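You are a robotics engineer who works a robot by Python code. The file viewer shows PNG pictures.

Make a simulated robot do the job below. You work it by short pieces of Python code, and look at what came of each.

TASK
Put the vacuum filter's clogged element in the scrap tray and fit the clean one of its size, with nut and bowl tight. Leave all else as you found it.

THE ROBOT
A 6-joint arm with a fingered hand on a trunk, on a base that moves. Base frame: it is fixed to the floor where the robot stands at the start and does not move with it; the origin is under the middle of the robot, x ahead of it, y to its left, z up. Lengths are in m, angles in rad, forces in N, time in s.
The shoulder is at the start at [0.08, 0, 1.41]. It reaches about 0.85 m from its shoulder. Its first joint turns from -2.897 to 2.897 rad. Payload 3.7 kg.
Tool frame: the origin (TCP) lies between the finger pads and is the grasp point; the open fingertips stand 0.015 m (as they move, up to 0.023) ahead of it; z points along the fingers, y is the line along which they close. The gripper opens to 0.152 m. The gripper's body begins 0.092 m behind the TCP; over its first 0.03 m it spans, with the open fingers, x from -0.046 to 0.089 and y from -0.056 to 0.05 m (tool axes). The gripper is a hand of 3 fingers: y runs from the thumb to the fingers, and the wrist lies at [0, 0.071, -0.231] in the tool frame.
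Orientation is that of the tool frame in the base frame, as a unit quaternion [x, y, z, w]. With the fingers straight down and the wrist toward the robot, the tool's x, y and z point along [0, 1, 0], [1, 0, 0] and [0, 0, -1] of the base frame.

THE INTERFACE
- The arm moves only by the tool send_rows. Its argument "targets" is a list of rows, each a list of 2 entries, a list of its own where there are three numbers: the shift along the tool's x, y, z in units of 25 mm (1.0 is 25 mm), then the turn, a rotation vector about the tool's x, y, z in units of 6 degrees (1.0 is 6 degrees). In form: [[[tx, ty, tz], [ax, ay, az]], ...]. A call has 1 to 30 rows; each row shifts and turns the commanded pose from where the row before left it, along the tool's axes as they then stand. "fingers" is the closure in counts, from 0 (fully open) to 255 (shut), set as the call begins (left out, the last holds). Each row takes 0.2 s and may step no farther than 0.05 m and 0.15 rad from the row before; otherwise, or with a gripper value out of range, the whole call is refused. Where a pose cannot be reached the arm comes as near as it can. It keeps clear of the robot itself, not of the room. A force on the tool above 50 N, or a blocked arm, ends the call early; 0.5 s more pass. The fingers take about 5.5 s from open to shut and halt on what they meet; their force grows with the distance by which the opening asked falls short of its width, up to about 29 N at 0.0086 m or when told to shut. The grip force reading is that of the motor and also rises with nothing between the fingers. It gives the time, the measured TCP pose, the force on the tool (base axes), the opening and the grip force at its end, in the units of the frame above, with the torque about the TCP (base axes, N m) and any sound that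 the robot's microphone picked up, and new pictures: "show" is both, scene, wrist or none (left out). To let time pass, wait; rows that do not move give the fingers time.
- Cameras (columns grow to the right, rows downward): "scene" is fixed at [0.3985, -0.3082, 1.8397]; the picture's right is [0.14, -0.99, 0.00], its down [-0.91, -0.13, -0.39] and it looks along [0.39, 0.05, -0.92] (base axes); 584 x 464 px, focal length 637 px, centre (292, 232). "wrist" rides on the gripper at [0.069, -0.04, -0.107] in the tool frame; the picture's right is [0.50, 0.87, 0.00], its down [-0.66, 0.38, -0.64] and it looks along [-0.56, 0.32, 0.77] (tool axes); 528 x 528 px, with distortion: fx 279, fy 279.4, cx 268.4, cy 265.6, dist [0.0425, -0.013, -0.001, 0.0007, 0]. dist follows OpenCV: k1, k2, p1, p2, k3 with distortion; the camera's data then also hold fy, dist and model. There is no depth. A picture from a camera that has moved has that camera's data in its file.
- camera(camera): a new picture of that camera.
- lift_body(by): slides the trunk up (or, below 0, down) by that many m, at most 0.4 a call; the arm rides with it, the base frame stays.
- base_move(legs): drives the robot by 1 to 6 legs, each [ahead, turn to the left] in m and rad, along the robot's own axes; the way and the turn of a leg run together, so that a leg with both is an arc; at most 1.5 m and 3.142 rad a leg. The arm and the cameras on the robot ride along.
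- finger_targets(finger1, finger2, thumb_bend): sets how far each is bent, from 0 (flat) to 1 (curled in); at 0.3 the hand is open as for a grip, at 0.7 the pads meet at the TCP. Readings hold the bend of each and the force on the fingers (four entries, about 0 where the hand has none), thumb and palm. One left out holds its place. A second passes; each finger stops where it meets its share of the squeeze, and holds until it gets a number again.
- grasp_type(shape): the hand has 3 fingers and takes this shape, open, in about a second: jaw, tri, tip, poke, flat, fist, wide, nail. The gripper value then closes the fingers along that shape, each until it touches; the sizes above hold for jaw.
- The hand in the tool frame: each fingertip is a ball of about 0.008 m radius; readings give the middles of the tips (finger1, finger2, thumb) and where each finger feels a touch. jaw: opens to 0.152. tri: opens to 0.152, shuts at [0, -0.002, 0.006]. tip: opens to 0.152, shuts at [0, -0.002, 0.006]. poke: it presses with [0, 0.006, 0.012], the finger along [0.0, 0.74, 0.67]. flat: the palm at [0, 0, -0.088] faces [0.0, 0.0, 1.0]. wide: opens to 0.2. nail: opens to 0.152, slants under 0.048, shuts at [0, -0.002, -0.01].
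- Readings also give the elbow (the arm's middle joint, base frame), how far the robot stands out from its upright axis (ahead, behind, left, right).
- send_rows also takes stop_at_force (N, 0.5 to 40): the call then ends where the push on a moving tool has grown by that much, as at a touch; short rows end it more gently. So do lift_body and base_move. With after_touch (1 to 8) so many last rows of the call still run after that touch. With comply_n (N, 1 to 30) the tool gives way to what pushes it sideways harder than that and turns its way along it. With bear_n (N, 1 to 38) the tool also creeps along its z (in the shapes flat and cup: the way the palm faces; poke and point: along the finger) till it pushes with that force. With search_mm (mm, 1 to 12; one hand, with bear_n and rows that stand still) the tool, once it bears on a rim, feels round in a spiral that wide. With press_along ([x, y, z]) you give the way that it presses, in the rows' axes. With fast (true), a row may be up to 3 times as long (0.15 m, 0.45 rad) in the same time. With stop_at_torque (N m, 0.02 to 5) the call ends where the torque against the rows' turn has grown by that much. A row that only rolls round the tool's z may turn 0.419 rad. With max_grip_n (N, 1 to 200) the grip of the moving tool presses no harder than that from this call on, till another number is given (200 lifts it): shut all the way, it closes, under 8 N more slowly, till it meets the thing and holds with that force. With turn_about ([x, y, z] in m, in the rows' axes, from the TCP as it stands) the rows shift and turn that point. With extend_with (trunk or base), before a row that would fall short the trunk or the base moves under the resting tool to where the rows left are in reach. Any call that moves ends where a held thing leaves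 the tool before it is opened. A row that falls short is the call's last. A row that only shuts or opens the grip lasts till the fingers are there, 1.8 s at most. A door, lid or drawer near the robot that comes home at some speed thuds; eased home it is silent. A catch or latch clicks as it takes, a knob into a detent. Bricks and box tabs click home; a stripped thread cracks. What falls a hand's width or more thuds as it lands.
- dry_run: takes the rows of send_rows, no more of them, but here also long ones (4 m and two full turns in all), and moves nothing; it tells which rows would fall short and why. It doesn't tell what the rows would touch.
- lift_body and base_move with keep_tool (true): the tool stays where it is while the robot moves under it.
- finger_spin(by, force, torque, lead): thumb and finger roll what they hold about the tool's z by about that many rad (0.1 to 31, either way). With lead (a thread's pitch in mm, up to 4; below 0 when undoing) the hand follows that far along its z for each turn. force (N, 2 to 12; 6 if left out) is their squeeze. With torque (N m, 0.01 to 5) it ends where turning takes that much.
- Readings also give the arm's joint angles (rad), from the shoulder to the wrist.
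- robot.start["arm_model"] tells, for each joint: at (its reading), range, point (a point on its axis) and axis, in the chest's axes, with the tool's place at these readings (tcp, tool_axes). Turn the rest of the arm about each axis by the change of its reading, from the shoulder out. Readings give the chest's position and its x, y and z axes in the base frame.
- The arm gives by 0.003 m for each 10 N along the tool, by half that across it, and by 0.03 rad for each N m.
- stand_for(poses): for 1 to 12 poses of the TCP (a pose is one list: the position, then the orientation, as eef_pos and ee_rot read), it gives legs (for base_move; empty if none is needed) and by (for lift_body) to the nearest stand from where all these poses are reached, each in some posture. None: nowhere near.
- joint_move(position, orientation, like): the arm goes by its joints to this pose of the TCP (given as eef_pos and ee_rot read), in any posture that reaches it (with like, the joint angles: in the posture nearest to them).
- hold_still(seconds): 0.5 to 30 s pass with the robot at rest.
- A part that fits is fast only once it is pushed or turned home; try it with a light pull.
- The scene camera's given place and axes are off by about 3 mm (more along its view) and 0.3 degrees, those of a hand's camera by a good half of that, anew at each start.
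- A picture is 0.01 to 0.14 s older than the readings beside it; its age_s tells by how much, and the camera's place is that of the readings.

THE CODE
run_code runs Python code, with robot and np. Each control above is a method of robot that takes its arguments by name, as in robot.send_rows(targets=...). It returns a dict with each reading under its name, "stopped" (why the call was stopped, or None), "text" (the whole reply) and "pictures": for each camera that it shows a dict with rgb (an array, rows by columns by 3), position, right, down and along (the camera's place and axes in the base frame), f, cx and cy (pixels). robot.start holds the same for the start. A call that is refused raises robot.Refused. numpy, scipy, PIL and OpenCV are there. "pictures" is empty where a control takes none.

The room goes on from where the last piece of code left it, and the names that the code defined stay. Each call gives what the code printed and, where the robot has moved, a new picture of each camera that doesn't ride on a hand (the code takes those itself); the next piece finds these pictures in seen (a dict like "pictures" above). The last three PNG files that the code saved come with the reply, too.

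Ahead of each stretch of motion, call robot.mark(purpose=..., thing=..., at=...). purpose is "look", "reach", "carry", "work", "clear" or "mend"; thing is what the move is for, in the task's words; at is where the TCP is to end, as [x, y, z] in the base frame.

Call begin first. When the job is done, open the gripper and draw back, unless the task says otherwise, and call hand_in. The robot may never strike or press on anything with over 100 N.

Request:
begin()

```text
The code runs in /workdir/runs/start0.
time: 0.0
eef_pos: [0.4456, -0.4018, 1.0614]
ee_rot: [0.707, 0.707, 0.0, -0.001]
contact_force: [-0.1, -0.6, -0.4]
ft_torque: [-0.01, -0.02, -0.02]
gripper_width: 0.1516
grasp_force: 0.1
shape: jaw
bend: [0.3, 0.3, 0.3]
finger forces: [0.0, 0.1, 0.0, 0.1, 0.0, 0.1]
fingertips: [[0.0734, 0.0415, 0.0054], [-0.073, 0.0421, 0.0064], [-0.0003, -0.0842, 0.0064]]
joint angles: [0.744, 1.358, 0.0, 0.04, -0.48, -1.913, -0.787]
elbow: [0.3316, -0.2298, 1.3729]
trunk travel left (down, up): [-0.771, 0.069]
robot x, y, heading: [0.002, 0.0005, 0.001]
stands out: [0.578, 0.268, 0.304, 0.487]
chest position: [-0.0001, -0.0007, 1.4093]
chest axes: [[1.0, 0.0, 0.0], [0.0, 1.0, 0.0002], [0.0, -0.0002, 1.0]]
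at 0 s; pictures: scene
```

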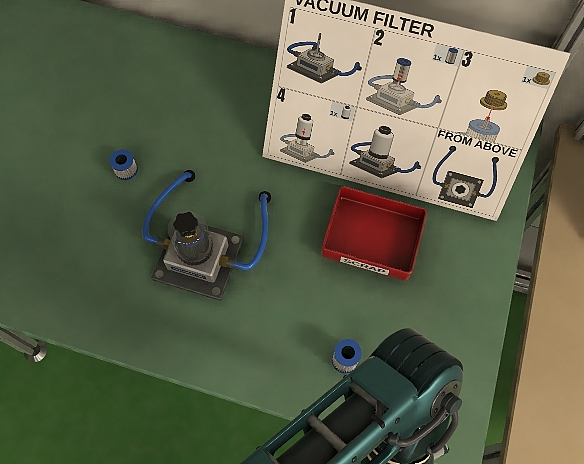

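```python
from PIL import Image
import cv2, json
s=robot.start
print({k:(v if k not in('pictures','text') else None) for k,v in s.items()})
p=s['pictures']['scene']
print({k:v for k,v in p.items() if k!='rgb'})
def crop(p,x0,y0,x1,y1,sc,name):
    im=Image.fromarray(p['rgb'] if isinstance(p,dict) else p).crop((x0,y0,x1,y1)).resize((int((x1-x0)*sc),int((y1-y0)*sc)),Image.LANCZOS); im.save(name)
crop(p,250,0,584,230,4,'a.png')
crop(p,90,130,290,310,6,'b.png')
w=robot.camera(camera='wrist')
print({k:v for k,v in w['pictures']['wrist'].items() if k!='rgb'})
crop(w['pictures']['wrist'],0,0,528,528,2,'c.png')
```

```text
{'stopped': None, 'text': None, 'time': 0.0, 'eef_pos': [0.4456, -0.4018, 1.0614], 'ee_rot': [0.707, 0.707, 0.0, -0.001], 'contact_force': [-0.1, -0.6, -0.4], 'ft_torque': [-0.01, -0.02, -0.02], 'gripper_width': 0.1516, 'grasp_force': 0.1, 'shape': 'jaw', 'bend': [0.3, 0.3, 0.3], 'finger forces': [0.0, 0.1, 0.0, 0.1, 0.0, 0.1], 'fingertips': [[0.0734, 0.0415, 0.0054], [-0.073, 0.0421, 0.0064], [-0.0003, -0.0842, 0.0064]], 'joint angles': [0.744, 1.358, 0.0, 0.04, -0.48, -1.913, -0.787], 'elbow': [0.3316, -0.2298, 1.3729], 'trunk travel left (down, up)': [-0.771, 0.069], 'robot x, y, heading': [0.002, 0.0005, 0.001], 'stands out': [0.578, 0.268, 0.304, 0.487], 'chest position': [-0.0001, -0.0007, 1.4093], 'chest axes': [[1.0, 0.0, 0.0], [0.0, 1.0, 0.0002], [0.0, -0.0002, 1.0]], 'pictures': None, 'arm_model': {'at': [0.74421, 1.35822, 0.0, 0.03997, -0.48014, -1.91236, -0.78679], 'range': [[-2.86234, 2.86234], [-1.15192, 2.16421], [0.0, 0.0], [0.03491, 2.56563], [-2.86234, 2.86234], [-2.00713, 0.95993], [-3.00197, 3.00197]], 'point': [[0.08, 0.0002, 0.0983], [0.08, 0.0002, 0.0001], [0.1536, -0.0676, -0.0215], [0.3308, -0.2308, -0.0376], [0.3871, -0.2826, -0.0865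], [0.5161, -0.4013, -0.117], [0.4711, -0.4013, -0.1707]], 'axis': [[0.0, -0.0002, -1.0], [-0.6774, -0.7357, 0.0001], [0.0, 0.0, 0.0], [-0.6774, -0.7357, 0.0001], [0.7247, -0.6673, -0.1716], [-0.5425, -0.7061, 0.4551], [-0.643, 0.0004, -0.7659]], 'slides': [False, False, False, False, False, False, False], 'tcp': [0.4453, -0.4013, -0.3476], 'tool_axes': [[0.0002, 1.0, 0.0003], [1.0, -0.0002, -0.0003], [-0.0003, 0.0003, -1.0]]}}
{'position': array([ 0.3985, -0.3082,  1.8397]), 'right': array([ 0.1369, -0.9906,  0.    ]), 'down': array([-0.9108, -0.1259, -0.3932]), 'along': array([ 0.3895,  0.0538, -0.9195]), 'f': 637.4, 'cx': 292.0, 'cy': 232.0, 'age_s': 0.116}
{'position': array([ 0.4053, -0.3327,  1.1706]), 'right': array([8.665e-01, 4.991e-01, 3.000e-04]), 'down': array([ 0.382 , -0.6638,  0.6431]), 'along': array([ 0.3212, -0.5571, -0.7658]), 'f': 279.0, 'cx': 268.4, 'cy': 265.6, 'fy': 279.4, 'dist': array([ 0.0425, -0.013 , -0.001 ,  0.0007,  0.    ]), 'model': 'radial', 'age_s': 0.04}
at 0 s; pictures: a.png, b.png, c.png
```

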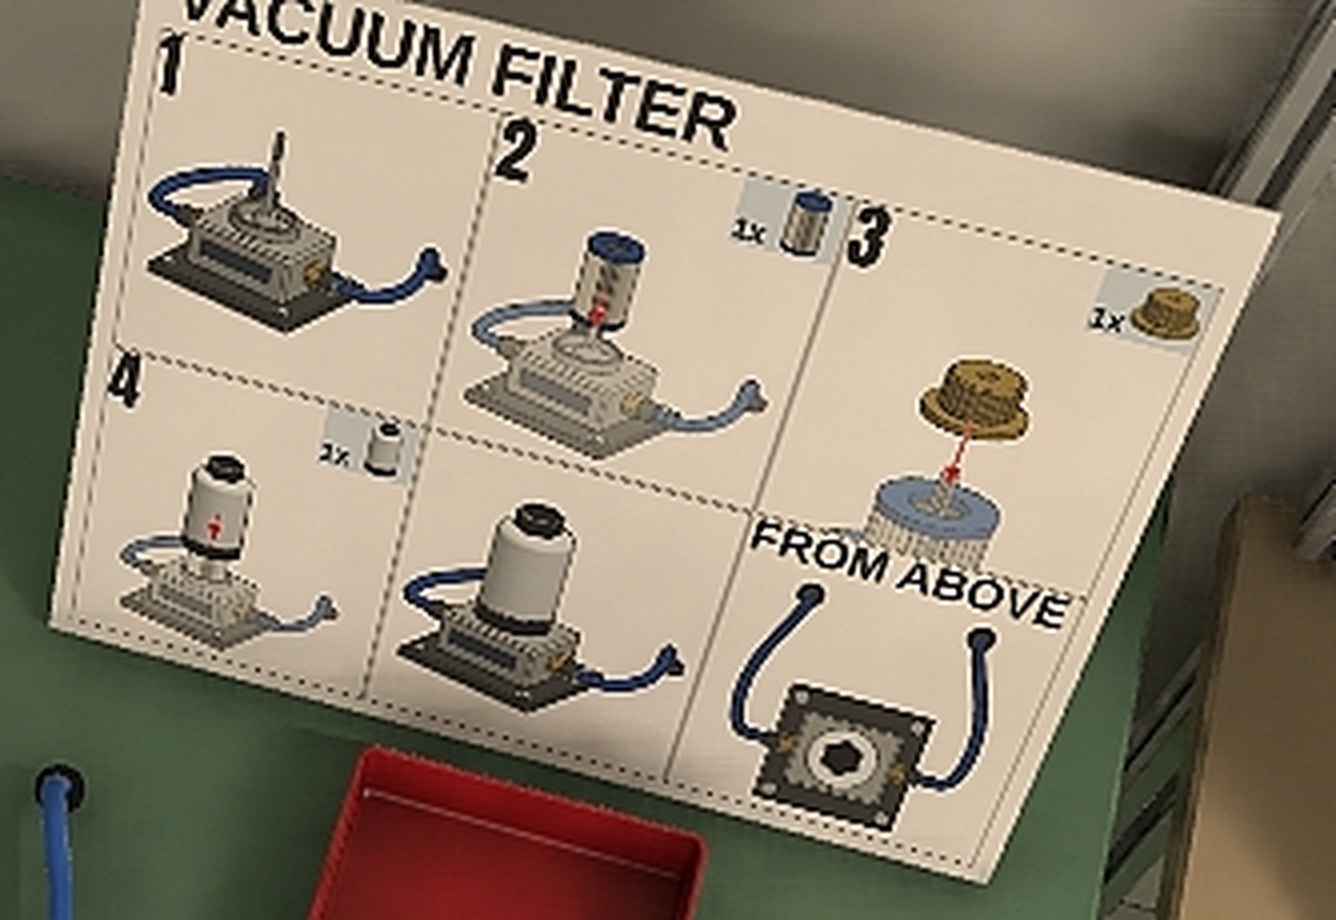

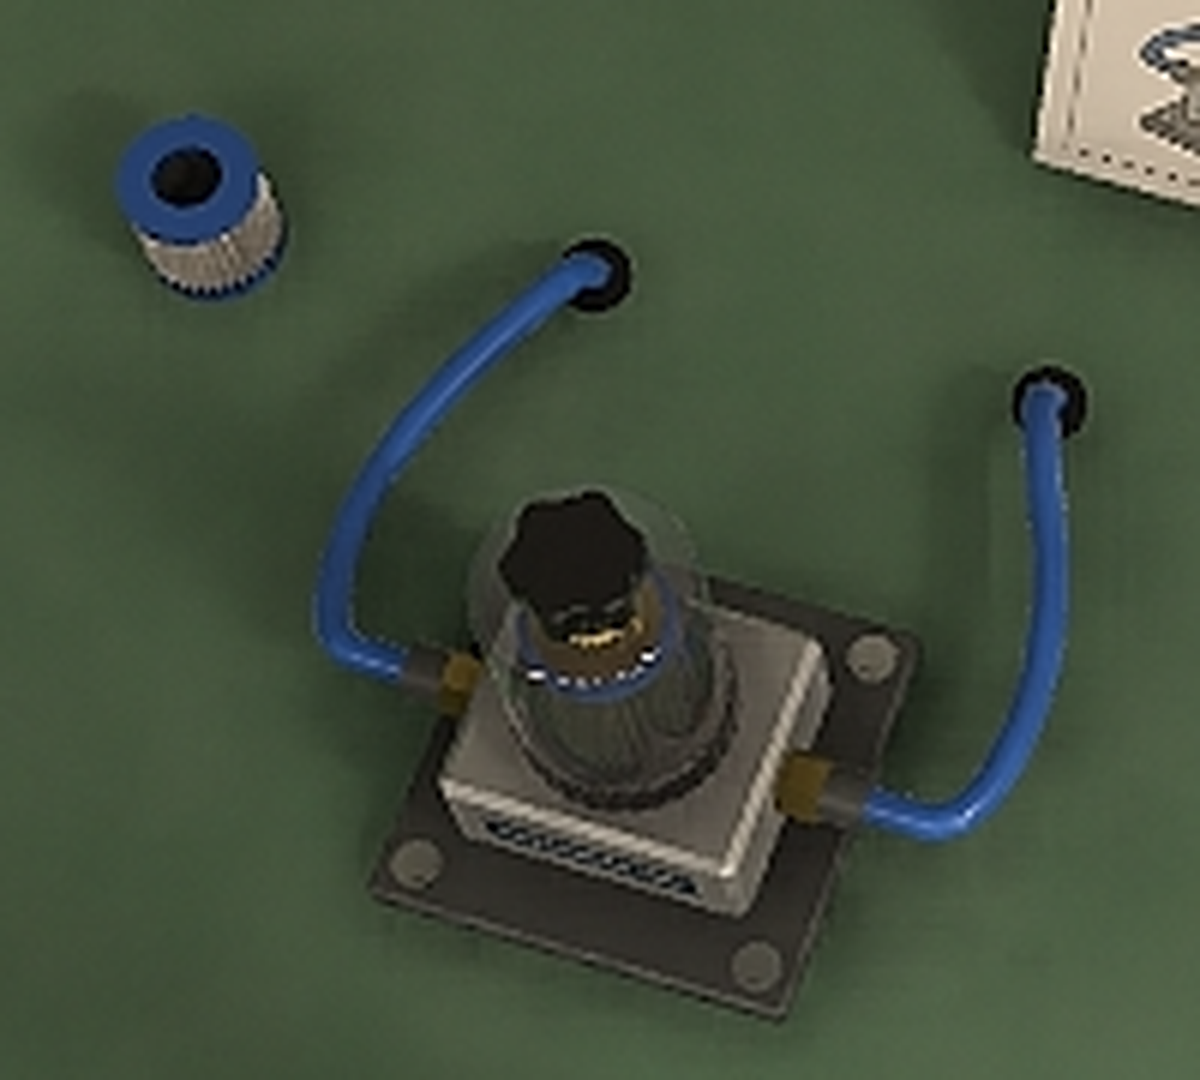

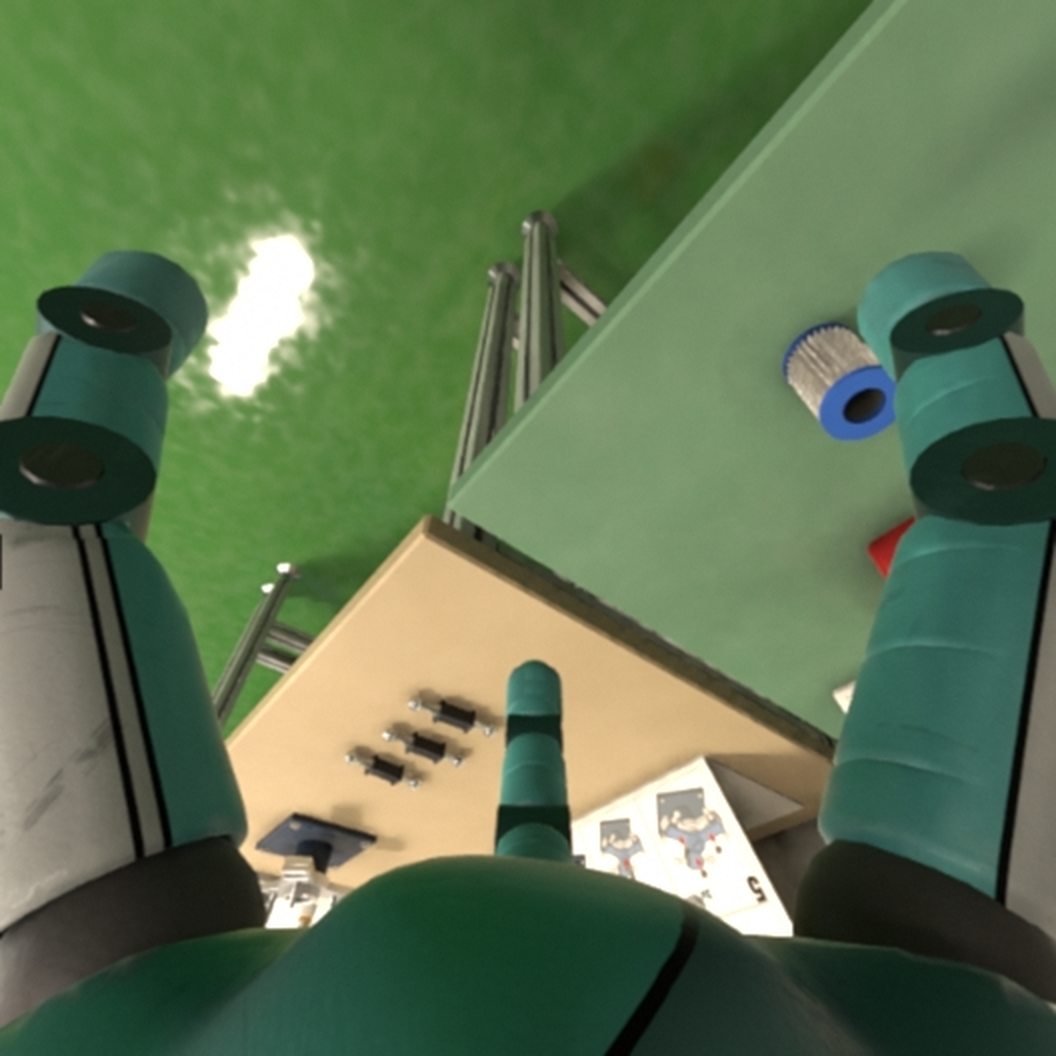

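```python
from scipy.spatial.transform import Rotation as Rot
from scipy.optimize import least_squares
S0=s['pictures']['scene']; W0=w['pictures']['wrist']
def ray(p,u,v):
    if 'dist' in p and p['dist'] is not None:
        K=np.array([[p['f'],0,p['cx']],[0,p.get('fy',p['f']),p['cy']],[0,0,1]])
        x,y=cv2.undistortPoints(np.array([[[u,v]]],float),K,np.array(p['dist']))[0,0]
    else: x,y=(u-p['cx'])/p['f'],(v-p['cy'])/p['f']
    d=x*np.array(p['right'])+y*np.array(p['down'])+np.array(p['along'])
    return np.array(p['position']),d/np.linalg.norm(d)
def proj(p,P):
    P=np.atleast_2d(P)-np.array(p['position'])
    x=P@np.array(p['right']);y=P@np.array(p['down']);z=P@np.array(p['along'])
    x=x/z;y=y/z
    if 'dist' in p and p['dist'] is not None:
        k1,k2,p1,p2,k3=p['dist'];r2=x*x+y*y;f=1+k1*r2+k2*r2**2+k3*r2**3
        x,y=x*f+2*p1*x*y+p2*(r2+2*x*x),y*f+p1*(r2+2*y*y)+2*p2*x*y
    return np.c_[p['f']*x+p['cx'],p.get('fy',p['f'])*y+p['cy']]
def atz(p,u,v,z):
    o,d=ray(p,u,v);return o+d*(z-o[2])/d[2]
def tri(obs):
    A=np.zeros((3,3));b=np.zeros(3);rs=[]
    for p,u,v in obs:
        o,d=ray(p,u,v);M=np.eye(3)-np.outer(d,d);A+=M;b+=M@o;rs.append((o,M))
    X=np.linalg.solve(A,b);return X,[float(np.linalg.norm(M@(X-o))) for o,M in rs]
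def zoom(p,x0,y0,x1,y1,sc,name,curves=(),gain=1.0,gam=1.0):
    # pixel (u,v) (centre) -> ((u-x0+.5)*sc, ...)
    a=p['rgb'][y0:y1,x0:x1].astype(float)/255
    a=(np.clip(a*gain,0,1)**gam*255).astype(np.uint8)
    im=cv2.resize(a,None,fx=sc,fy=sc,interpolation=cv2.INTER_CUBIC)
    for c in curves:
        q=(proj(p,c)-[x0,y0]+.5)*sc
        for t in q: cv2.circle(im,(int(round(t[0])),int(round(t[1]))),1,(255,0,255),-1)
    st=10 if sc>=5 else 50
    for u in range((x0//st+1)*st,x1,st):
        X=int((u-x0+.5)*sc);cv2.line(im,(X,0),(X,8),(255,255,0),1);cv2.putText(im,str(u),(X-12,20),0,0.4,(255,255,0),1)
    for v in range((y0//st+1)*st,y1,st):
        Y=int((v-y0+.5)*sc);cv2.line(im,(0,Y),(8,Y),(255,255,0),1);cv2.putText(im,str(v),(10,Y+4),0,0.4,(255,255,0),1)
    if name: Image.fromarray(im).save(name)
    return im
def circ(c,r,n=60):
    t=np.linspace(0,2*np.pi,n,endpoint=False);return np.c_[c[0]+r*np.cos(t),c[1]+r*np.sin(t),np.full(n,c[2])]
print(tri([(S0,346.5,352),(W0,432,202)]))
a=zoom(S0,322,330,372,380,14,None);b=zoom(S0,100,140,150,190,14,None)
Image.fromarray(np.hstack([a,b])).save('a.png')
zoom(W0,380,150,460,230,11,'b.png')
zoom(S0,145,200,250,305,10,'c.png',gam=0.7)
```

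```text
(array([ 0.61157442, -0.3626876 ,  0.9161463 ]), [0.0037603254037702366, 0.003760325403770401])
at 0 s; pictures: a.png, b.png, c.png
```

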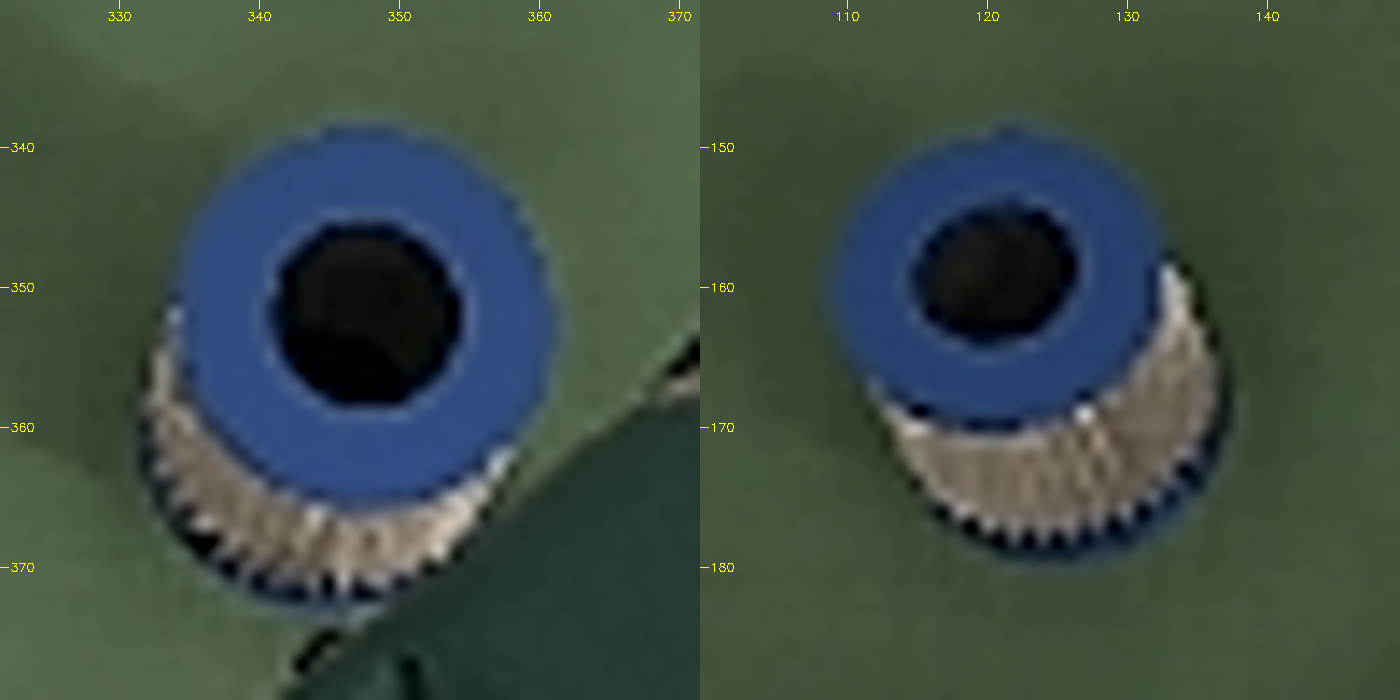

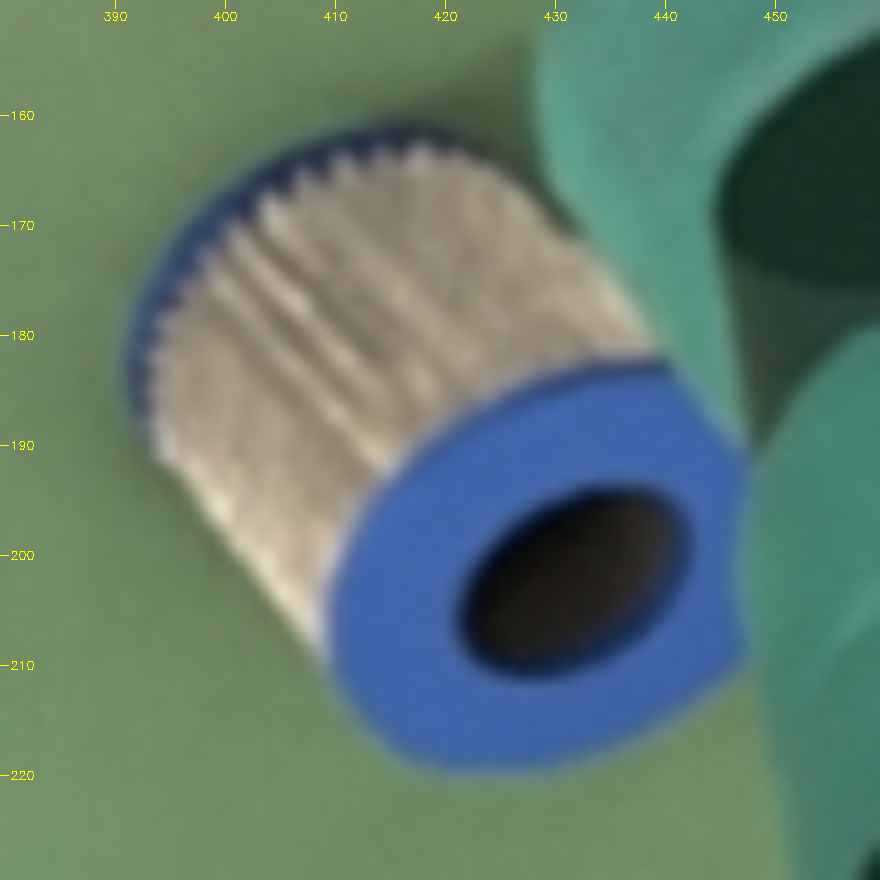

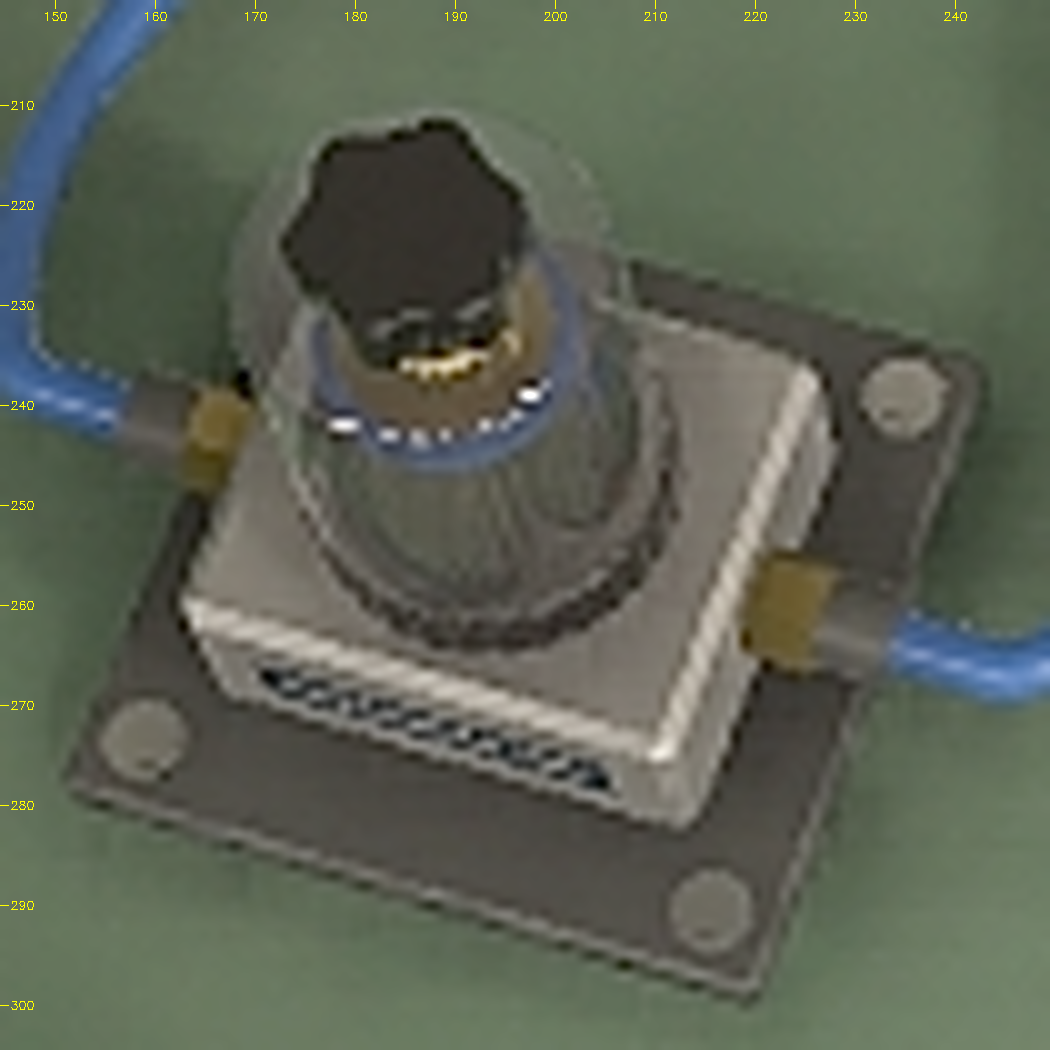

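```python
def fitcyl(p,top,bot,z_fix,which='top'):
    top=np.array(top,float);bot=np.array(bot,float)
    def res(x):
        cx,cy,r,h=x
        zt,zb=(z_fix,z_fix-h) if which=='top' else (z_fix+h,z_fix)
        return [np.hypot(*(atz(p,u,v,zt)[:2]-[cx,cy]))-r for u,v in top]+[np.hypot(*(atz(p,u,v,zb)[:2]-[cx,cy]))-r for u,v in bot]
    c=atz(p,*top.mean(0),z_fix)
    o=least_squares(res,[c[0],c[1],.02,.05]);return o.x.round(4),np.abs(o.fun).max().round(4)
def un(pts,x0,y0,sc,ox=0): return [((x-ox)/sc+x0-.5,y/sc+y0-.5) for x,y in pts]
print(tri([(S0,347.7,352),(W0,431.8,202.3)]))
print('near wrist',fitcyl(W0,un([(325,610),(400,472),(520,392),(640,368),(370,730),(500,774),(620,750),(720,695)],380,150,11),un([(122,370),(160,260),(230,182),(320,132),(410,117)],380,150,11),0.916))
print('near scene',fitcyl(S0,un([(365,122),(558,315),(176,310),(365,508),(230,180),(500,180),(230,450)],322,330,14),un([(135,440),(180,550),(250,602),(330,617)],322,330,14),0.916))
for zt in (0.85,0.86,0.87):
    print('far scene',fitcyl(S0,un([(1000,124),(828,285),(1163,260),(990,425),(880,170),(1120,165),(1100,395)],100,140,14,700),un([(1236,400),(1205,500),(1140,552),(1060,568),(980,552),(930,510)],100,140,14,700),zt,'bot'))
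for z in(0.86,0.865,0.87):
    B=[atz(S0,u,v,z) for u,v in[(158.8,273.5),(215.7,290.5),(235,239.3)]]
    print(z,(B[0]+B[2])/2,np.linalg.norm(B[0]-B[1]),np.linalg.norm(B[2]-B[1]),B[1]-B[0])
for z in (.94,.95,.96,.97,.98,.99,1.0,1.01): print(z,atz(S0,185,222.3,z),atz(S0,189,233.6,z))
```

```text
(array([ 0.61203624, -0.36376506,  0.91559005]), [0.003066304315389993, 0.0030663043153900055])
near wrist (array([ 0.611 , -0.3666,  0.0207,  0.0567]), np.float64(0.0011))
near scene (array([ 0.6124, -0.3606,  0.0201,  0.0612]), np.float64(0.0005))
far scene (array([0.896 , 0.0559, 0.0209, 0.0374]), np.float64(0.0011))
far scene (array([0.891 , 0.0522, 0.0207, 0.037 ]), np.float64(0.001))
far scene (array([0.8859, 0.0486, 0.0205, 0.0367]), np.float64(0.001))
0.86 [ 0.74928488 -0.10255028  0.86      ] 0.09825718743184775 0.09339812162004181 [-0.01580642 -0.09697748  0.        ]
0.865 [ 0.74749461 -0.10359983  0.865     ] 0.09775572174116771 0.09292145467291504 [-0.01572575 -0.09648255  0.        ]
0.87 [ 0.74570434 -0.10464939  0.87      ] 0.09725425605048765 0.09244478772578801 [-0.01564508 -0.09598761  0.        ]
0.94 [ 0.77312634 -0.08955025  0.94      ] [ 0.75534677 -0.09946376  0.94      ]
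0.95 [ 0.76896243 -0.0919805   0.95      ] [ 0.75138049 -0.10178383  0.95      ]
0.96 [ 0.76479853 -0.09441075  0.96      ] [ 0.7474142  -0.10410389  0.96      ]
0.97 [ 0.76063463 -0.096841    0.97      ] [ 0.74344791 -0.10642396  0.97      ]
0.98 [ 0.75647073 -0.09927125  0.98      ] [ 0.73948163 -0.10874402  0.98      ]
0.99 [ 0.75230682 -0.1017015   0.99      ] [ 0.73551534 -0.11106409  0.99      ]
1.0 [ 0.74814292 -0.10413176  1.        ] [ 0.73154906 -0.11338415  1.        ]
1.01 [ 0.74397902 -0.10656201  1.01      ] [ 0.72758277 -0.11570422  1.01      ]
at 0 s; pictures: none, as the robot has not moved
```

```python
ZT=0.857
for nm,uv in dict(e1=(0,327),e2=(290,418),r1=(485,440),r2=(530,190)).items(): print(nm,atz(S0,*uv,ZT))
print('corner',atz(W0,225,252,ZT),atz(W0,450,0,ZT))
for z in(.885,.89,.895,.9): print(z,atz(S0,194.2,248.5,z))
for uv in[(341,186),(428,205),(411,274),(321,251)]: print('tray',atz(S0,*uv,ZT+.035))
for uv in[(263,156),(497,221)]: print('sheet',atz(S0,*uv,ZT))
for uv in[(190,176),(265,197),(146,232),(250,267)]: print('hose',atz(S0,*uv,ZT+.01))
AM=s['arm_model'];Q0=np.array(AM['at']);RNG=np.array(AM['range']);PT=np.array(AM['point']);AX=np.array(AM['axis'])
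IDX=[0,1,3,4,5,6]
def fk(q):
    R=np.eye(3);t=np.zeros(3);pts=[]
    for i in range(7):
        pts.append(R@PT[i]+t)
        if i==2: continue
        Ri=Rot.from_rotvec(AX[i]/np.linalg.norm(AX[i])*(q[i]-Q0[i])).as_matrix()
        t=R@(PT[i]-Ri@PT[i])+t;R=R@Ri
    return R@np.array(AM['tcp'])+t,R@np.array(AM['tool_axes']).T,pts
def Rdown(yaw):  # yaw (deg) about base z from the start orientation
    return Rot.from_euler('z',yaw,degrees=True).as_matrix()@np.array([[0,1,0],[1,0,0],[0,0,-1.]])
def ik(p,R,q0,chest,head=0):
    Rc=Rot.from_euler('z',head).as_matrix();p=Rc.T@(np.array(p)-chest);R=Rc.T@R
    def f(x):
        q=np.zeros(7);q[IDX]=x;a,B,_=fk(q)
        return np.r_[a-p,0.3*Rot.from_matrix(B@R.T).as_rotvec()]
    lo,hi=RNG[IDX].T
    o=least_squares(f,np.clip(np.array(q0)[IDX],lo+1e-3,hi-1e-3),bounds=(lo,hi),max_nfev=60)
    q=np.zeros(7);q[IDX]=o.x;return q,np.linalg.norm(o.fun)
np.set_printoptions(precision=4,suppress=True,linewidth=160)
for ch in([0.18,0,1.41],[0.18,0,1.28]):
  print(ch)
  for rng in (range(0,-361,-20),range(0,361,20)):
    q=Q0.copy();q[3]=.5
    for y in rng:
        q,e=ik([.747,-.104,.99],Rdown(y),q,np.array(ch));print(y,q.round(2),round(e,3))
```

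```text
e1 [0.59043396 0.18293747 0.857     ]
e2 [ 0.5156455 -0.2890358  0.857    ]
r1 [ 0.52392454 -0.57758216  0.857     ]
r2 [ 0.94905554 -0.6466786   0.857     ]
corner [ 0.47138124 -0.56970274  0.857     ] [ 0.52445099 -0.24826358  0.857     ]
0.885 [ 0.75270043 -0.10021453  0.885     ]
0.89 [ 0.75084539 -0.1013038   0.89      ]
0.895 [ 0.74899036 -0.10239307  0.895     ]
0.9 [ 0.74713532 -0.10348234  0.9       ]
tray [ 0.89382525 -0.32230846  0.892     ]
tray [ 0.8785105  -0.46799119  0.892     ]
tray [ 0.75440399 -0.4479748   0.892     ]
tray [ 0.77360144 -0.30313448  0.892     ]
sheet [ 0.95242082 -0.17995231  0.857     ]
sheet [ 0.8821956  -0.59096071  0.857     ]
hose [ 0.89049449 -0.06266909  0.867     ]
hose [ 0.86833945 -0.19697313  0.867     ]
hose [ 0.77736353 -0.01125684  0.867     ]
hose [ 0.74006639 -0.19227274  0.867     ]
[0.18, 0, 1.41]
0 [ 0.18  1.23  0.    0.03 -0.13 -1.96 -0.19] 0.005
-20 [ 0.23  1.23  0.    0.03  0.08 -1.97  0.13] 0.004
-40 [ 0.27  1.23  0.    0.03  0.29 -1.92  0.44] 0.009
-60 [ 0.31  1.22  0.    0.03  0.46 -1.83  0.73] 0.019
-80 [ 0.34  1.22  0.    0.03  0.6  -1.69  1.  ] 0.033
-100 [ 0.35  1.21  0.    0.03  0.69 -1.53  1.26] 0.051
-120 [ 0.36  1.2   0.    0.03  0.73 -1.34  1.53] 0.069
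-140 [ 0.34  1.2   0.    0.03  0.69 -1.14  1.84] 0.088
-160 [ 0.31  1.2   0.    0.03  0.55 -0.94  2.23] 0.103
-180 [ 0.25  1.2   0.    0.03  0.25 -0.79  2.76] 0.112
-200 [ 0.29  1.19  0.    0.03  0.17 -0.74  3.  ] 0.124
-220 [ 0.4   1.14  0.    0.03  0.31 -0.67  3.  ] 0.173
-240 [ 0.49  1.06  0.    0.03  0.5  -0.51  3.  ] 0.234
-260 [0.17 1.13 0.   0.03 2.46 0.96 1.48] 0.114
-280 [0.22 1.08 0.   0.03 2.49 0.96 1.73] 0.149
-300 [0.26 1.04 0.   0.03 2.56 0.96 1.99] 0.189
-320 [0.28 0.99 0.   0.03 2.68 0.96 2.26] 0.226
-340 [0.28 0.94 0.   0.03 2.83 0.96 2.57] 0.255
-360 [0.22 0.9  0.   0.03 2.86 0.96 2.99] 0.275
0 [ 0.18  1.23  0.    0.03 -0.13 -1.96 -0.19] 0.005
20 [ 0.14  1.23  0.    0.03 -0.33 -1.91 -0.5 ] 0.011
40 [ 0.11  1.22  0.    0.03 -0.49 -1.8  -0.79] 0.022
60 [ 0.08  1.21  0.    0.03 -0.62 -1.66 -1.06] 0.037
80 [ 0.07  1.21  0.    0.03 -0.7  -1.49 -1.32] 0.054
100 [ 0.06  1.2   0.    0.03 -0.73 -1.3  -1.59] 0.073
120 [ 0.08  1.2   0.    0.03 -0.68 -1.09 -1.91] 0.091
140 [ 0.12  1.2   0.    0.03 -0.5  -0.9  -2.32] 0.105
160 [ 0.18  1.2   0.    0.03 -0.17 -0.77 -2.89] 0.113
180 [ 0.11  1.18  0.    0.03 -0.2  -0.73 -3.  ] 0.132
200 [ 0.    1.13  0.    0.03 -0.35 -0.64 -3.  ] 0.185
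220 [-0.08  1.03  0.    0.03 -0.56 -0.46 -3.  ] 0.246
240 [ 0.24  1.12  0.    0.03 -2.47  0.96 -1.53] 0.121
260 [ 0.2   1.07  0.    0.03 -2.5   0.96 -1.78] 0.158
280 [ 0.16  1.03  0.    0.03 -2.58  0.96 -2.04] 0.197
300 [ 0.13  0.98  0.    0.03 -2.7   0.96 -2.32] 0.233
320 [ 0.14  0.93  0.    0.03 -2.86  0.96 -2.64] 0.26
340 [ 0.18  0.9   0.    0.03 -2.86  0.96 -3.  ] 0.279
360 [ 0.1   0.89  0.    0.03 -2.86  0.96 -3.  ] 0.315
[0.18, 0, 1.28]
0 [ 0.2   1.39  0.    0.03 -0.15 -2.01 -0.24] 0.076
-20 [ 0.22  1.39  0.    0.03  0.1  -2.01  0.16] 0.078
-40 [ 0.25  1.4   0.    0.03  0.32 -2.01  0.54] 0.063
-60 [ 0.3   1.43  0.    0.03  0.5  -2.01  0.86] 0.045
-80 [ 0.33  1.44  0.    0.03  0.63 -1.92  1.15] 0.056
-100 [ 0.35  1.44  0.    0.03  0.69 -1.75  1.43] 0.074
-120 [ 0.35  1.44  0.    0.03  0.69 -1.57  1.71] 0.093
-140 [ 0.34  1.44  0.    0.03  0.62 -1.38  2.03] 0.111
-160 [ 0.3   1.45  0.    0.03  0.46 -1.21  2.4 ] 0.126
-180 [ 0.25  1.46  0.    0.03  0.19 -1.1   2.84] 0.135
-200 [ 0.3   1.45  0.    0.03  0.14 -1.07  3.  ] 0.15
-220 [ 0.4   1.42  0.    0.03  0.23 -1.02  3.  ] 0.203
-240 [ 0.51  1.36  0.    0.03  0.35 -0.94  3.  ] 0.272
-260 [ 0.61  1.25  0.    0.03  0.55 -0.77  3.  ] 0.345
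-280 [0.26 1.26 0.   0.03 2.57 0.96 1.52] 0.223
-300 [0.3  1.21 0.   0.03 2.62 0.96 1.79] 0.265
-320 [0.32 1.15 0.   0.03 2.71 0.96 2.09] 0.304
-340 [0.32 1.08 0.   0.03 2.84 0.96 2.45] 0.336
-360 [0.24 1.03 0.   0.03 2.86 0.96 2.94] 0.357
0 [ 0.2   1.39  0.    0.03 -0.15 -2.01 -0.24] 0.076
20 [ 0.16  1.41  0.    0.03 -0.36 -2.01 -0.61] 0.058
40 [ 0.12  1.43  0.    0.03 -0.53 -2.01 -0.92] 0.045
60 [ 0.08  1.44  0.    0.03 -0.65 -1.89 -1.21] 0.06
80 [ 0.07  1.44  0.    0.03 -0.7  -1.71 -1.49] 0.078
100 [ 0.07  1.44  0.    0.03 -0.69 -1.53 -1.78] 0.097
120 [ 0.09  1.44  0.    0.03 -0.6  -1.34 -2.1 ] 0.115
140 [ 0.13  1.45  0.    0.03 -0.41 -1.18 -2.48] 0.129
160 [ 0.19  1.46  0.    0.03 -0.13 -1.09 -2.94] 0.136
180 [ 0.1   1.44  0.    0.03 -0.16 -1.06 -3.  ] 0.159
200 [-0.    1.41  0.    0.03 -0.25 -1.01 -3.  ] 0.217
220 [-0.11  1.35  0.    0.03 -0.39 -0.92 -3.  ] 0.288
240 [-0.2   1.21  0.    0.03 -0.61 -0.71 -3.  ] 0.36
260 [ 0.15  1.25  0.    0.03 -2.58  0.96 -1.58] 0.232
280 [ 0.11  1.2   0.    0.03 -2.64  0.96 -1.85] 0.273
300 [ 0.1   1.13  0.    0.03 -2.73  0.96 -2.16] 0.311
320 [ 0.12  1.07  0.    0.03 -2.86  0.96 -2.53] 0.341
340 [ 0.19  1.03  0.    0.03 -2.86  0.96 -3.  ] 0.361
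360 [ 0.11  1.03  0.    0.03 -2.86  0.96 -3.  ] 0.389
at 0 s; pictures: none, as the robot has not moved
```

```python
def ikm(p,R,chest,head=0):
    best=[]
    for q3 in(0.1,1.0):
      for q6 in(-2,0,2):
        q,e=ik(p,R,[.2,1.2-q3*.5,0,q3,np.sign(q6)*.4,-1.7,q6],np.array(chest),head)
        if e<1e-3: return q,e
        best.append((e,q))
    e,q=min(best,key=lambda t:t[0]);return q,e
import time
t0=time.time()
for ch in([0.0,0,1.47],[0.10,0,1.47],[0.15,0,1.47]):
  print(ch)
  for y in range(0,360,30):
        q,e=ikm([.747,-.104,.99],Rdown(y),ch);print(y,q.round(2),round(e,3))
print(time.time()-t0)
```

```text
[0.0, 0, 1.47]
0 [ 0.14  1.13  0.    0.24 -0.09 -1.77 -0.14] 0.14
30 [ 0.1   1.12  0.    0.24 -0.39 -1.67 -0.59] 0.131
60 [ 0.07  1.11  0.    0.24 -0.61 -1.47 -1.  ] 0.111
90 [ 0.06  1.09  0.    0.24 -0.73 -1.2  -1.39] 0.086
120 [ 0.07  1.07  0.    0.24 -0.72 -0.89 -1.82] 0.061
150 [ 0.12  1.06  0.    0.24 -0.44 -0.61 -2.46] 0.044
180 [ 0.17  1.06  0.    0.24  0.21 -0.55  2.84] 0.041
210 [ 0.22  1.07  0.    0.24  0.65 -0.77  2.04] 0.053
240 [ 0.25  1.08  0.    0.24  0.75 -1.07  1.55] 0.075
270 [ 0.25  1.1   0.    0.24  0.67 -1.36  1.16] 0.101
300 [ 0.23  1.12  0.    0.24  0.49 -1.6   0.76] 0.124
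330 [ 0.19  1.13  0.    0.24  0.22 -1.75  0.33] 0.138
[0.1, 0, 1.47]
0 [ 0.16  1.09  0.    0.24 -0.11 -1.88 -0.17] 0.067
30 [ 0.11  1.08  0.    0.24 -0.4  -1.77 -0.62] 0.057
60 [ 0.07  1.07  0.    0.24 -0.62 -1.57 -1.03] 0.037
90 [ 0.06  1.05  0.    0.24 -0.73 -1.3  -1.42] 0.011
120 [ 0.08  0.82  0.    0.73 -0.61 -1.18 -2.04] 0.0
150 [ 0.14  0.7   0.    0.96 -0.29 -1.02 -2.68] 0.0
180 [ 0.21  0.69  0.    0.99  0.16 -0.99  2.9 ] 0.0
210 [ 0.27  0.77  0.    0.83  0.53 -1.13  2.23] 0.0
240 [ 0.3   1.05  0.    0.24  0.74 -1.2   1.55] 0.002
270 [ 0.3   1.06  0.    0.24  0.66 -1.49  1.15] 0.029
300 [ 0.27  1.08  0.    0.24  0.48 -1.72  0.75] 0.052
330 [ 0.22  1.09  0.    0.24  0.21 -1.86  0.31] 0.065
[0.15, 0, 1.47]
0 [ 0.18  1.07  0.    0.24 -0.12 -1.93 -0.18] 0.031
30 [ 0.12  1.06  0.    0.24 -0.41 -1.82 -0.64] 0.021
60 [ 0.08  1.05  0.    0.24 -0.62 -1.62 -1.05] 0.0
90 [ 0.06  0.73  0.    0.89 -0.7  -1.57 -1.66] 0.0
120 [ 0.09  0.59  0.    1.16 -0.57 -1.35 -2.17] 0.0
150 [ 0.15  0.51  0.    1.3  -0.26 -1.17 -2.75] 0.0
180 [ 0.23  0.51  0.    1.32  0.16 -1.14  2.9 ] 0.0
210 [ 0.3   0.57  0.    1.21  0.51 -1.29  2.3 ] 0.0
240 [ 0.33  0.69  0.    0.97  0.68 -1.52  1.78] 0.0
270 [ 0.33  0.91  0.    0.54  0.66 -1.68  1.24] 0.0
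300 [ 0.29  1.06  0.    0.24  0.47 -1.78  0.74] 0.017
330 [ 0.24  1.07  0.    0.24  0.2  -1.91  0.29] 0.03
2.5886754989624023
at 0 s; pictures: none, as the robot has not moved
```

```python
def quat(y): return Rot.from_matrix(Rdown(y)).as_quat().tolist()
poses=[[.747,-.104,.99]+quat(50),[.747,-.104,.99]+quat(150),[.747,-.104,1.1]+quat(120),[.747,-.104,.945]+quat(120),[.612,-.364,.9]+quat(100),[.815,-.38,.905]+quat(135),[.64,-.2,.868]+quat(120)]
r=robot.stand_for(poses=poses);print(r['text'] if isinstance(r,dict) and 'text' in r else r)
def yawrange(p,ch,hd):
    ok=[];q=np.array([.2,.8,0,.9,-.6,-1.4,-1.8])
    out=''
    for y in range(0,190,10):
        qq,e=ik(p,Rdown(y),[.0,.8,0,.9,-.6,-1.5,-np.radians(y)],np.array(ch),hd)
        if e<1e-3 and qq[3]>.4: ok.append(y)
    return (ok[0],ok[-1],len(ok)) if ok else None
for ch,hd in(([.2,0,1.41],0),([.19,-.16,1.41],-.15),([.19,-.16,1.44],-.15),([.19,-.16,1.47],-.15),([.18,-.2,1.44],-.15),([.2,-.12,1.44],-.5),([.2,-.12,1.41],-.5)):
    print(ch,hd,[yawrange(p,ch,hd) for p in([.747,-.104,.99],[.747,-.104,.965],[.747,-.104,1.1],[.612,-.364,.9],[.612,-.364,1.0],[.805,-.365,.905],[.64,-.2,.868])])
```

```text
legs: None
by: None
[0.2, 0, 1.41] 0 [(80, 150, 8), (70, 160, 10), (110, 150, 5), (10, 120, 12), (40, 120, 9), None, (40, 140, 11)]
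[0.19, -0.16, 1.41] -0.15 [(100, 180, 9), (90, 180, 10), (120, 170, 6), (50, 140, 10), (80, 140, 7), (100, 150, 6), (70, 160, 10)]
[0.19, -0.16, 1.44] -0.15 [(90, 180, 10), (70, 180, 12), (120, 170, 6), (40, 140, 11), (70, 140, 8), (120, 150, 4), (60, 170, 12)]
[0.19, -0.16, 1.47] -0.15 [(70, 180, 12), (50, 180, 14), (110, 170, 7), (30, 140, 12), (60, 140, 9), (140, 150, 2), (30, 170, 15)]
[0.18, -0.2, 1.44] -0.15 [(80, 180, 11), (60, 180, 13), (120, 180, 7), (50, 150, 11), (80, 140, 7), (120, 150, 4), (60, 170, 12)]
[0.2, -0.12, 1.44] -0.5 [(90, 170, 9), (70, 170, 11), (120, 170, 6), (40, 140, 11), (70, 140, 8), (120, 150, 4), (60, 160, 11)]
[0.2, -0.12, 1.41] -0.5 [(90, 170, 9), (90, 170, 9), (120, 170, 6), (50, 140, 10), (80, 140, 7), (110, 150, 5), (70, 160, 10)]
at 0 s; pictures: scene
```

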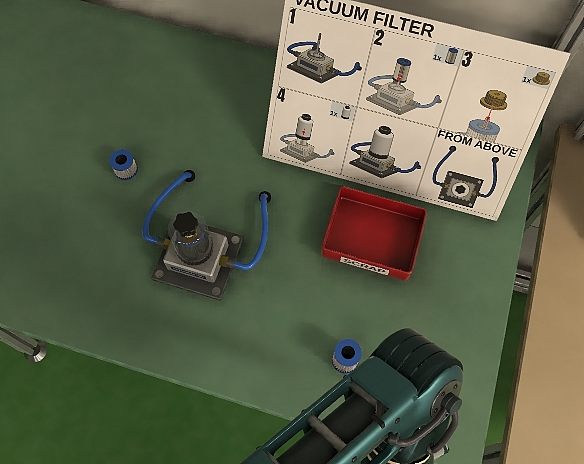

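```python
def sf(poses):
    r=robot.stand_for(poses=poses);print({k:r[k] for k in('legs','by')})
F=[.747,-.104]
sf([F+[.99]+quat(130)])
sf([F+[.99]+quat(60),F+[.99]+quat(150)])
sf([F+[.99]+quat(0)])
sf([F+[.99]+quat(90),F+[.99]+quat(150),F+[1.1]+quat(135),[.805,-.365,.905]+quat(135)])
sf([F+[.99]+quat(130),[.805,-.365,.905]+quat(135)])
sf([[.805,-.365,.905]+quat(135)])
for x in(.8,.85,.9,.95):sf([[x,0,.99]+quat(160)])
```

```text
{'legs': [[0.15, 0.0]], 'by': -0.1}
{'legs': [[0.0, 0.541], [0.4373, 0.0], [0.0, -0.541]], 'by': 0.0}
{'legs': None, 'by': None}
{'legs': [[0.0, -0.321], [0.2372, 0.0], [0.0, 0.059]], 'by': 0.0}
{'legs': [[0.0, -0.644], [0.375, 0.0], [0.0, 0.644]], 'by': 0.0}
{'legs': [[0.0, -0.244], [0.3092, 0.0], [0.0, 0.244]], 'by': -0.1}
{'legs': [[0.225, 0.0]], 'by': 0.0}
{'legs': [[0.225, 0.0]], 'by': -0.1}
{'legs': [[0.3, 0.0]], 'by': -0.1}
{'legs': [[0.375, 0.0]], 'by': 0.0}
at 0 s; pictures: scene
```

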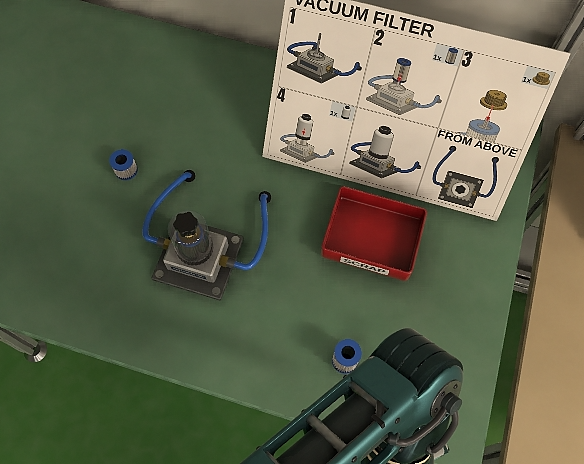

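```python
for L,th in((.215,-.4),(.235,-.4),(.26,-.4),(.22,-.6),(.24,-.6)):
  for z in(1.41,1.46):
    ch=[L*np.sin(th)/th,L*(1-np.cos(th))/th,z]
    print(L,th,np.round(ch,3),[yawrange(p,ch,th) for p in([.747,-.104,.99],[.747,-.104,.965],[.747,-.104,1.09],[.612,-.364,.9],[.612,-.364,1.0],[.805,-.36,.905],[.64,-.2,.868])])
```

```text
0.215 -0.4 [ 0.209 -0.042  1.41 ] [(90, 160, 8), (80, 160, 9), (120, 160, 5), (30, 130, 11), (60, 130, 8), (120, 140, 3), (50, 150, 11)]
0.215 -0.4 [ 0.209 -0.042  1.46 ] [(70, 160, 10), (60, 160, 11), (100, 160, 7), (0, 130, 14), (50, 130, 9), None, (20, 150, 14)]
0.235 -0.4 [ 0.229 -0.046  1.41 ] [(90, 160, 8), (90, 160, 8), (120, 160, 5), (30, 130, 11), (60, 120, 7), (100, 140, 5), (60, 150, 10)]
0.235 -0.4 [ 0.229 -0.046  1.46 ] [(80, 160, 9), (70, 170, 11), (110, 160, 6), (0, 130, 14), (50, 120, 8), (140, 140, 1), (30, 150, 13)]
0.26 -0.4 [ 0.253 -0.051  1.41 ] [(100, 160, 7), (90, 160, 8), (130, 160, 4), (40, 120, 9), (60, 120, 7), (80, 140, 7), (60, 150, 10)]
0.26 -0.4 [ 0.253 -0.051  1.46 ] [(90, 160, 8), (80, 170, 10), (110, 160, 6), (10, 120, 12), (50, 120, 8), (100, 140, 5), (40, 150, 12)]
0.22 -0.6 [ 0.207 -0.064  1.41 ] [(90, 170, 9), (80, 170, 10), (120, 170, 6), (40, 130, 10), (70, 130, 7), (120, 140, 3), (60, 160, 11)]
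0.22 -0.6 [ 0.207 -0.064  1.46 ] [(70, 170, 11), (60, 170, 12), (100, 170, 8), (0, 130, 14), (50, 130, 9), None, (30, 160, 14)]
0.24 -0.6 [ 0.226 -0.07   1.41 ] [(100, 170, 8), (90, 170, 9), (120, 170, 6), (40, 130, 10), (70, 130, 7), (100, 140, 5), (60, 160, 11)]
0.24 -0.6 [ 0.226 -0.07   1.46 ] [(80, 170, 10), (70, 170, 11), (110, 170, 7), (20, 130, 12), (60, 130, 8), (130, 150, 3), (40, 160, 13)]
at 0 s; pictures: none, as the robot has not moved
```

```python
def show(r,keys=('stopped','time','eef_pos','contact_force','ft_torque','gripper_width','grasp_force','bend','finger forces','fingertips','joint angles','chest position')):
    global cur
    if 'eef_pos' in r: cur=r
    print(r['text'])
robot.mark(purpose='reach',thing='bowl of the vacuum filter',at=[0.475,-0.588,1.061])
r=robot.base_move(legs=[[0.225,-0.4]]);show(r)
print({k:v for k,v in r['pictures']['scene'].items() if k!='rgb'})
```

```text
time: 2.2
eef_pos: [0.4643, -0.591, 1.0611]
ee_rot: [0.836, 0.548, 0.001, -0.001]
contact_force: [0.8, 0.4, -0.5]
ft_torque: [-0.01, 0.02, 0.01]
gripper_width: 0.1516
grasp_force: 0.1
shape: jaw
bend: [0.3, 0.3, 0.3]
finger forces: [0.0, 0.0, 0.0, 0.0, 0.0, 0.0]
fingertips: [[0.0734, 0.0415, 0.0054], [-0.073, 0.0421, 0.0064], [-0.0003, -0.0842, 0.0064]]
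joint angles: [0.744, 1.351, 0.0, 0.056, -0.482, -1.92, -0.791]
elbow: [0.4249, -0.3863, 1.3708]
trunk travel left (down, up): [-0.771, 0.069]
robot x, y, heading: [0.2126, -0.0447, -0.411]
stands out: [0.581, 0.268, 0.304, 0.487]
chest position: [0.2159, -0.0463, 1.4103]
chest axes: [[0.9173, -0.3981, -0.0016], [0.3981, 0.9173, 0.0007], [0.0012, -0.0012, 1.0]]
{'position': array([ 0.3985, -0.3082,  1.8397]), 'right': array([ 0.1369, -0.9906,  0.    ]), 'down': array([-0.9108, -0.1259, -0.3932]), 'along': array([ 0.3895,  0.0538, -0.9195]), 'f': 637.4, 'cx': 292.0, 'cy': 232.0, 'age_s': 0.114}
at 2 s; pictures: scene
```

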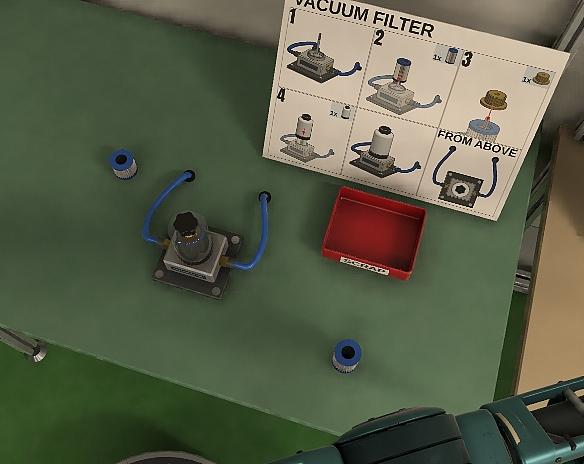

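```python
S1=seen['scene']
c=atz(S1,185,222.3,1.002)
for uv in[(188.5,211.5),(197.3,221),(172.5,223.5),(176.8,214)]:
    d=atz(S1,*uv,1.002)-c;print(np.degrees(np.arctan2(d[1],d[0])),np.linalg.norm(d))
from scipy.spatial.transform import Slerp
from scipy.interpolate import PchipInterpolator
def pose(r=None):
    r=r or cur;return np.array(r['eef_pos'],float),Rot.from_quat(r['ee_rot']).as_matrix()
def yawof(R): return np.degrees(np.arctan2(R[1,1],R[0,1]))
cmd=pose()
def rows_from(P,Rs,start):
    p,R=start;rows=[]
    for p2,R2 in zip(P,Rs):
        rows.append([(R.T@(p2-p)/.025).tolist(),(np.degrees(Rot.from_matrix(R.T@R2).as_rotvec())/6).tolist()]);p,R=p2,R2
    return rows
def plan(way,step=.03,astep=.11,start=None,nmin=2,blend=0.03):
    # way: list of (pos, R or yaw); polyline with rounded corners, eased ends
    start=start or cmd
    P=[start[0]]+[np.array(w[0],float) for w in way]
    Rs=[start[1]]+[Rdown(w[1]) if np.isscalar(w[1]) else w[1] for w in way]
    cost=[max(np.linalg.norm(P[i+1]-P[i])/step,Rot.from_matrix(Rs[i].T@Rs[i+1]).magnitude()/astep,1e-3) for i in range(len(way))]
    T=np.r_[0,np.cumsum(cost)];n=max(nmin,int(np.ceil(T[-1]))+2)
    v=np.ones(n);
    if n>=5: v[0]=v[-1]=.35;v[1]=v[-2]=.75
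    elif n>=3: v[0]=v[-1]=.6
    t=np.minimum(np.cumsum(v)/v.sum()*T[-1],T[-1]);P=np.array(P)
    lin=lambda u:np.array([np.interp(u,T,P[:,k]) for k in range(3)]).T
    out=[]
    for u in t:
        h=min(blend/step,u,T[-1]-u);out.append(lin(np.linspace(u-h,u+h,9)).mean(0))
    RR=Slerp(T,Rot.from_matrix(np.array(Rs)))(t).as_matrix()
    return rows_from(out,RR,start),(P[-1],Rs[-1])
def brief(r):
    global cur
    cur=r;p,R=pose(r)
    print('stopped',r['stopped'],'t',r['time'],'pos',p,'yaw %.1f'%yawof(R),'zaxis',R[:,2].round(3))
    print('  F',r['contact_force'],'T',r['ft_torque'],'w',r['gripper_width'],'g',r['grasp_force'],'ff',r['finger forces'],'bend',r['bend'])
    print('  tips',r['fingertips'],'q',r['joint angles'],'chest z',r['chest position'][2])
    known={'stopped','text','pictures','time','eef_pos','ee_rot','contact_force','ft_torque','gripper_width','grasp_force','shape','bend','finger forces','fingertips','joint angles','elbow','trunk travel left (down, up)','robot x, y, heading','stands out','chest position','chest axes'}
    for l in r['text'].split('\n'):
        if l.split(':')[0] not in known: print('  >>',l)
def go(way,step=.03,astep=.11,blend=.03,hold=0,**kw):
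    global cmd
    rows,end=plan(way,step,astep,blend=blend);rows+=[[[0,0,0],[0,0,0]]]*hold
    r=robot.send_rows(targets=rows,**kw);brief(r)
    cmd=end if not r['stopped'] and 'bear_n' not in kw and 'comply_n' not in kw else pose(r)
    return r
def dry(way,**kw):
    rows,end=plan(way,**kw);print(len(rows),robot.dry_run(targets=rows)['text'])
dry([([.745,-.105,1.05],110)],astep=.12)
dry([([.745,-.105,1.05],90),([.745,-.105,.995],90)],astep=.12)
dry([([.745,-.105,1.05],70),([.745,-.105,.995],70)],astep=.12)
```

```text
-5.085366822869244 0.017581798044121848
-75.48143988973379 0.017695184047912583
103.90929821628947 0.01794401493702452
51.95154507819946 0.018300372364952404
22 would fall short: row 1, 2, 3, 4, 5, 6, 7, 8, 10, 14, 15, 16, 17, 18, 19, 20, 21, 22 (row 1: joint 3 at its end (1 is at the shoulder); short by 0.007 m and 0.035 rad; another posture of the arm reaches the last pose; with extend_with the robot looks for a place from which the rows are in reach)
fingertips at the last pose, as now bent (base frame): [[0.661, -0.089, 1.043], [0.798, -0.039, 1.043], [0.773, -0.183, 1.043]]
23 would fall short: row 1, 2, 3, 4, 5, 6, 7, 8, 10, 13, 14, 15, 16, 17, 18, 19, 20, 21, 22 (row 1: joint 3 at its end (1 is at the shoulder); short by 0.007 m and 0.017 rad; another posture of the arm reaches the last pose; with extend_with the robot looks for a place from which the rows are in reach)
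fingertips at the last pose, as now bent (base frame): [[0.671, -0.062, 0.989], [0.817, -0.062, 0.988], [0.744, -0.188, 0.989]]
23 would fall short: row 1, 2, 3, 4, 5, 6, 7, 8, 9, 11, 15, 16, 17, 18, 19, 20, 21, 22 (row 1: joint 3 at its end (1 is at the shoulder); short by 0.007 m and 0.017 rad; no clear posture reaches the last pose from here; it does with the tool turned by [0.227, -0.471, 0.0] rad about the base axes; with extend_with the robot looks for a place from which the rows are in reach)
fingertips at the last pose, as now bent (base frame): [[0.69, -0.04, 0.988], [0.827, -0.09, 0.988], [0.715, -0.183, 0.989]]
at 2 s; pictures: scene
```

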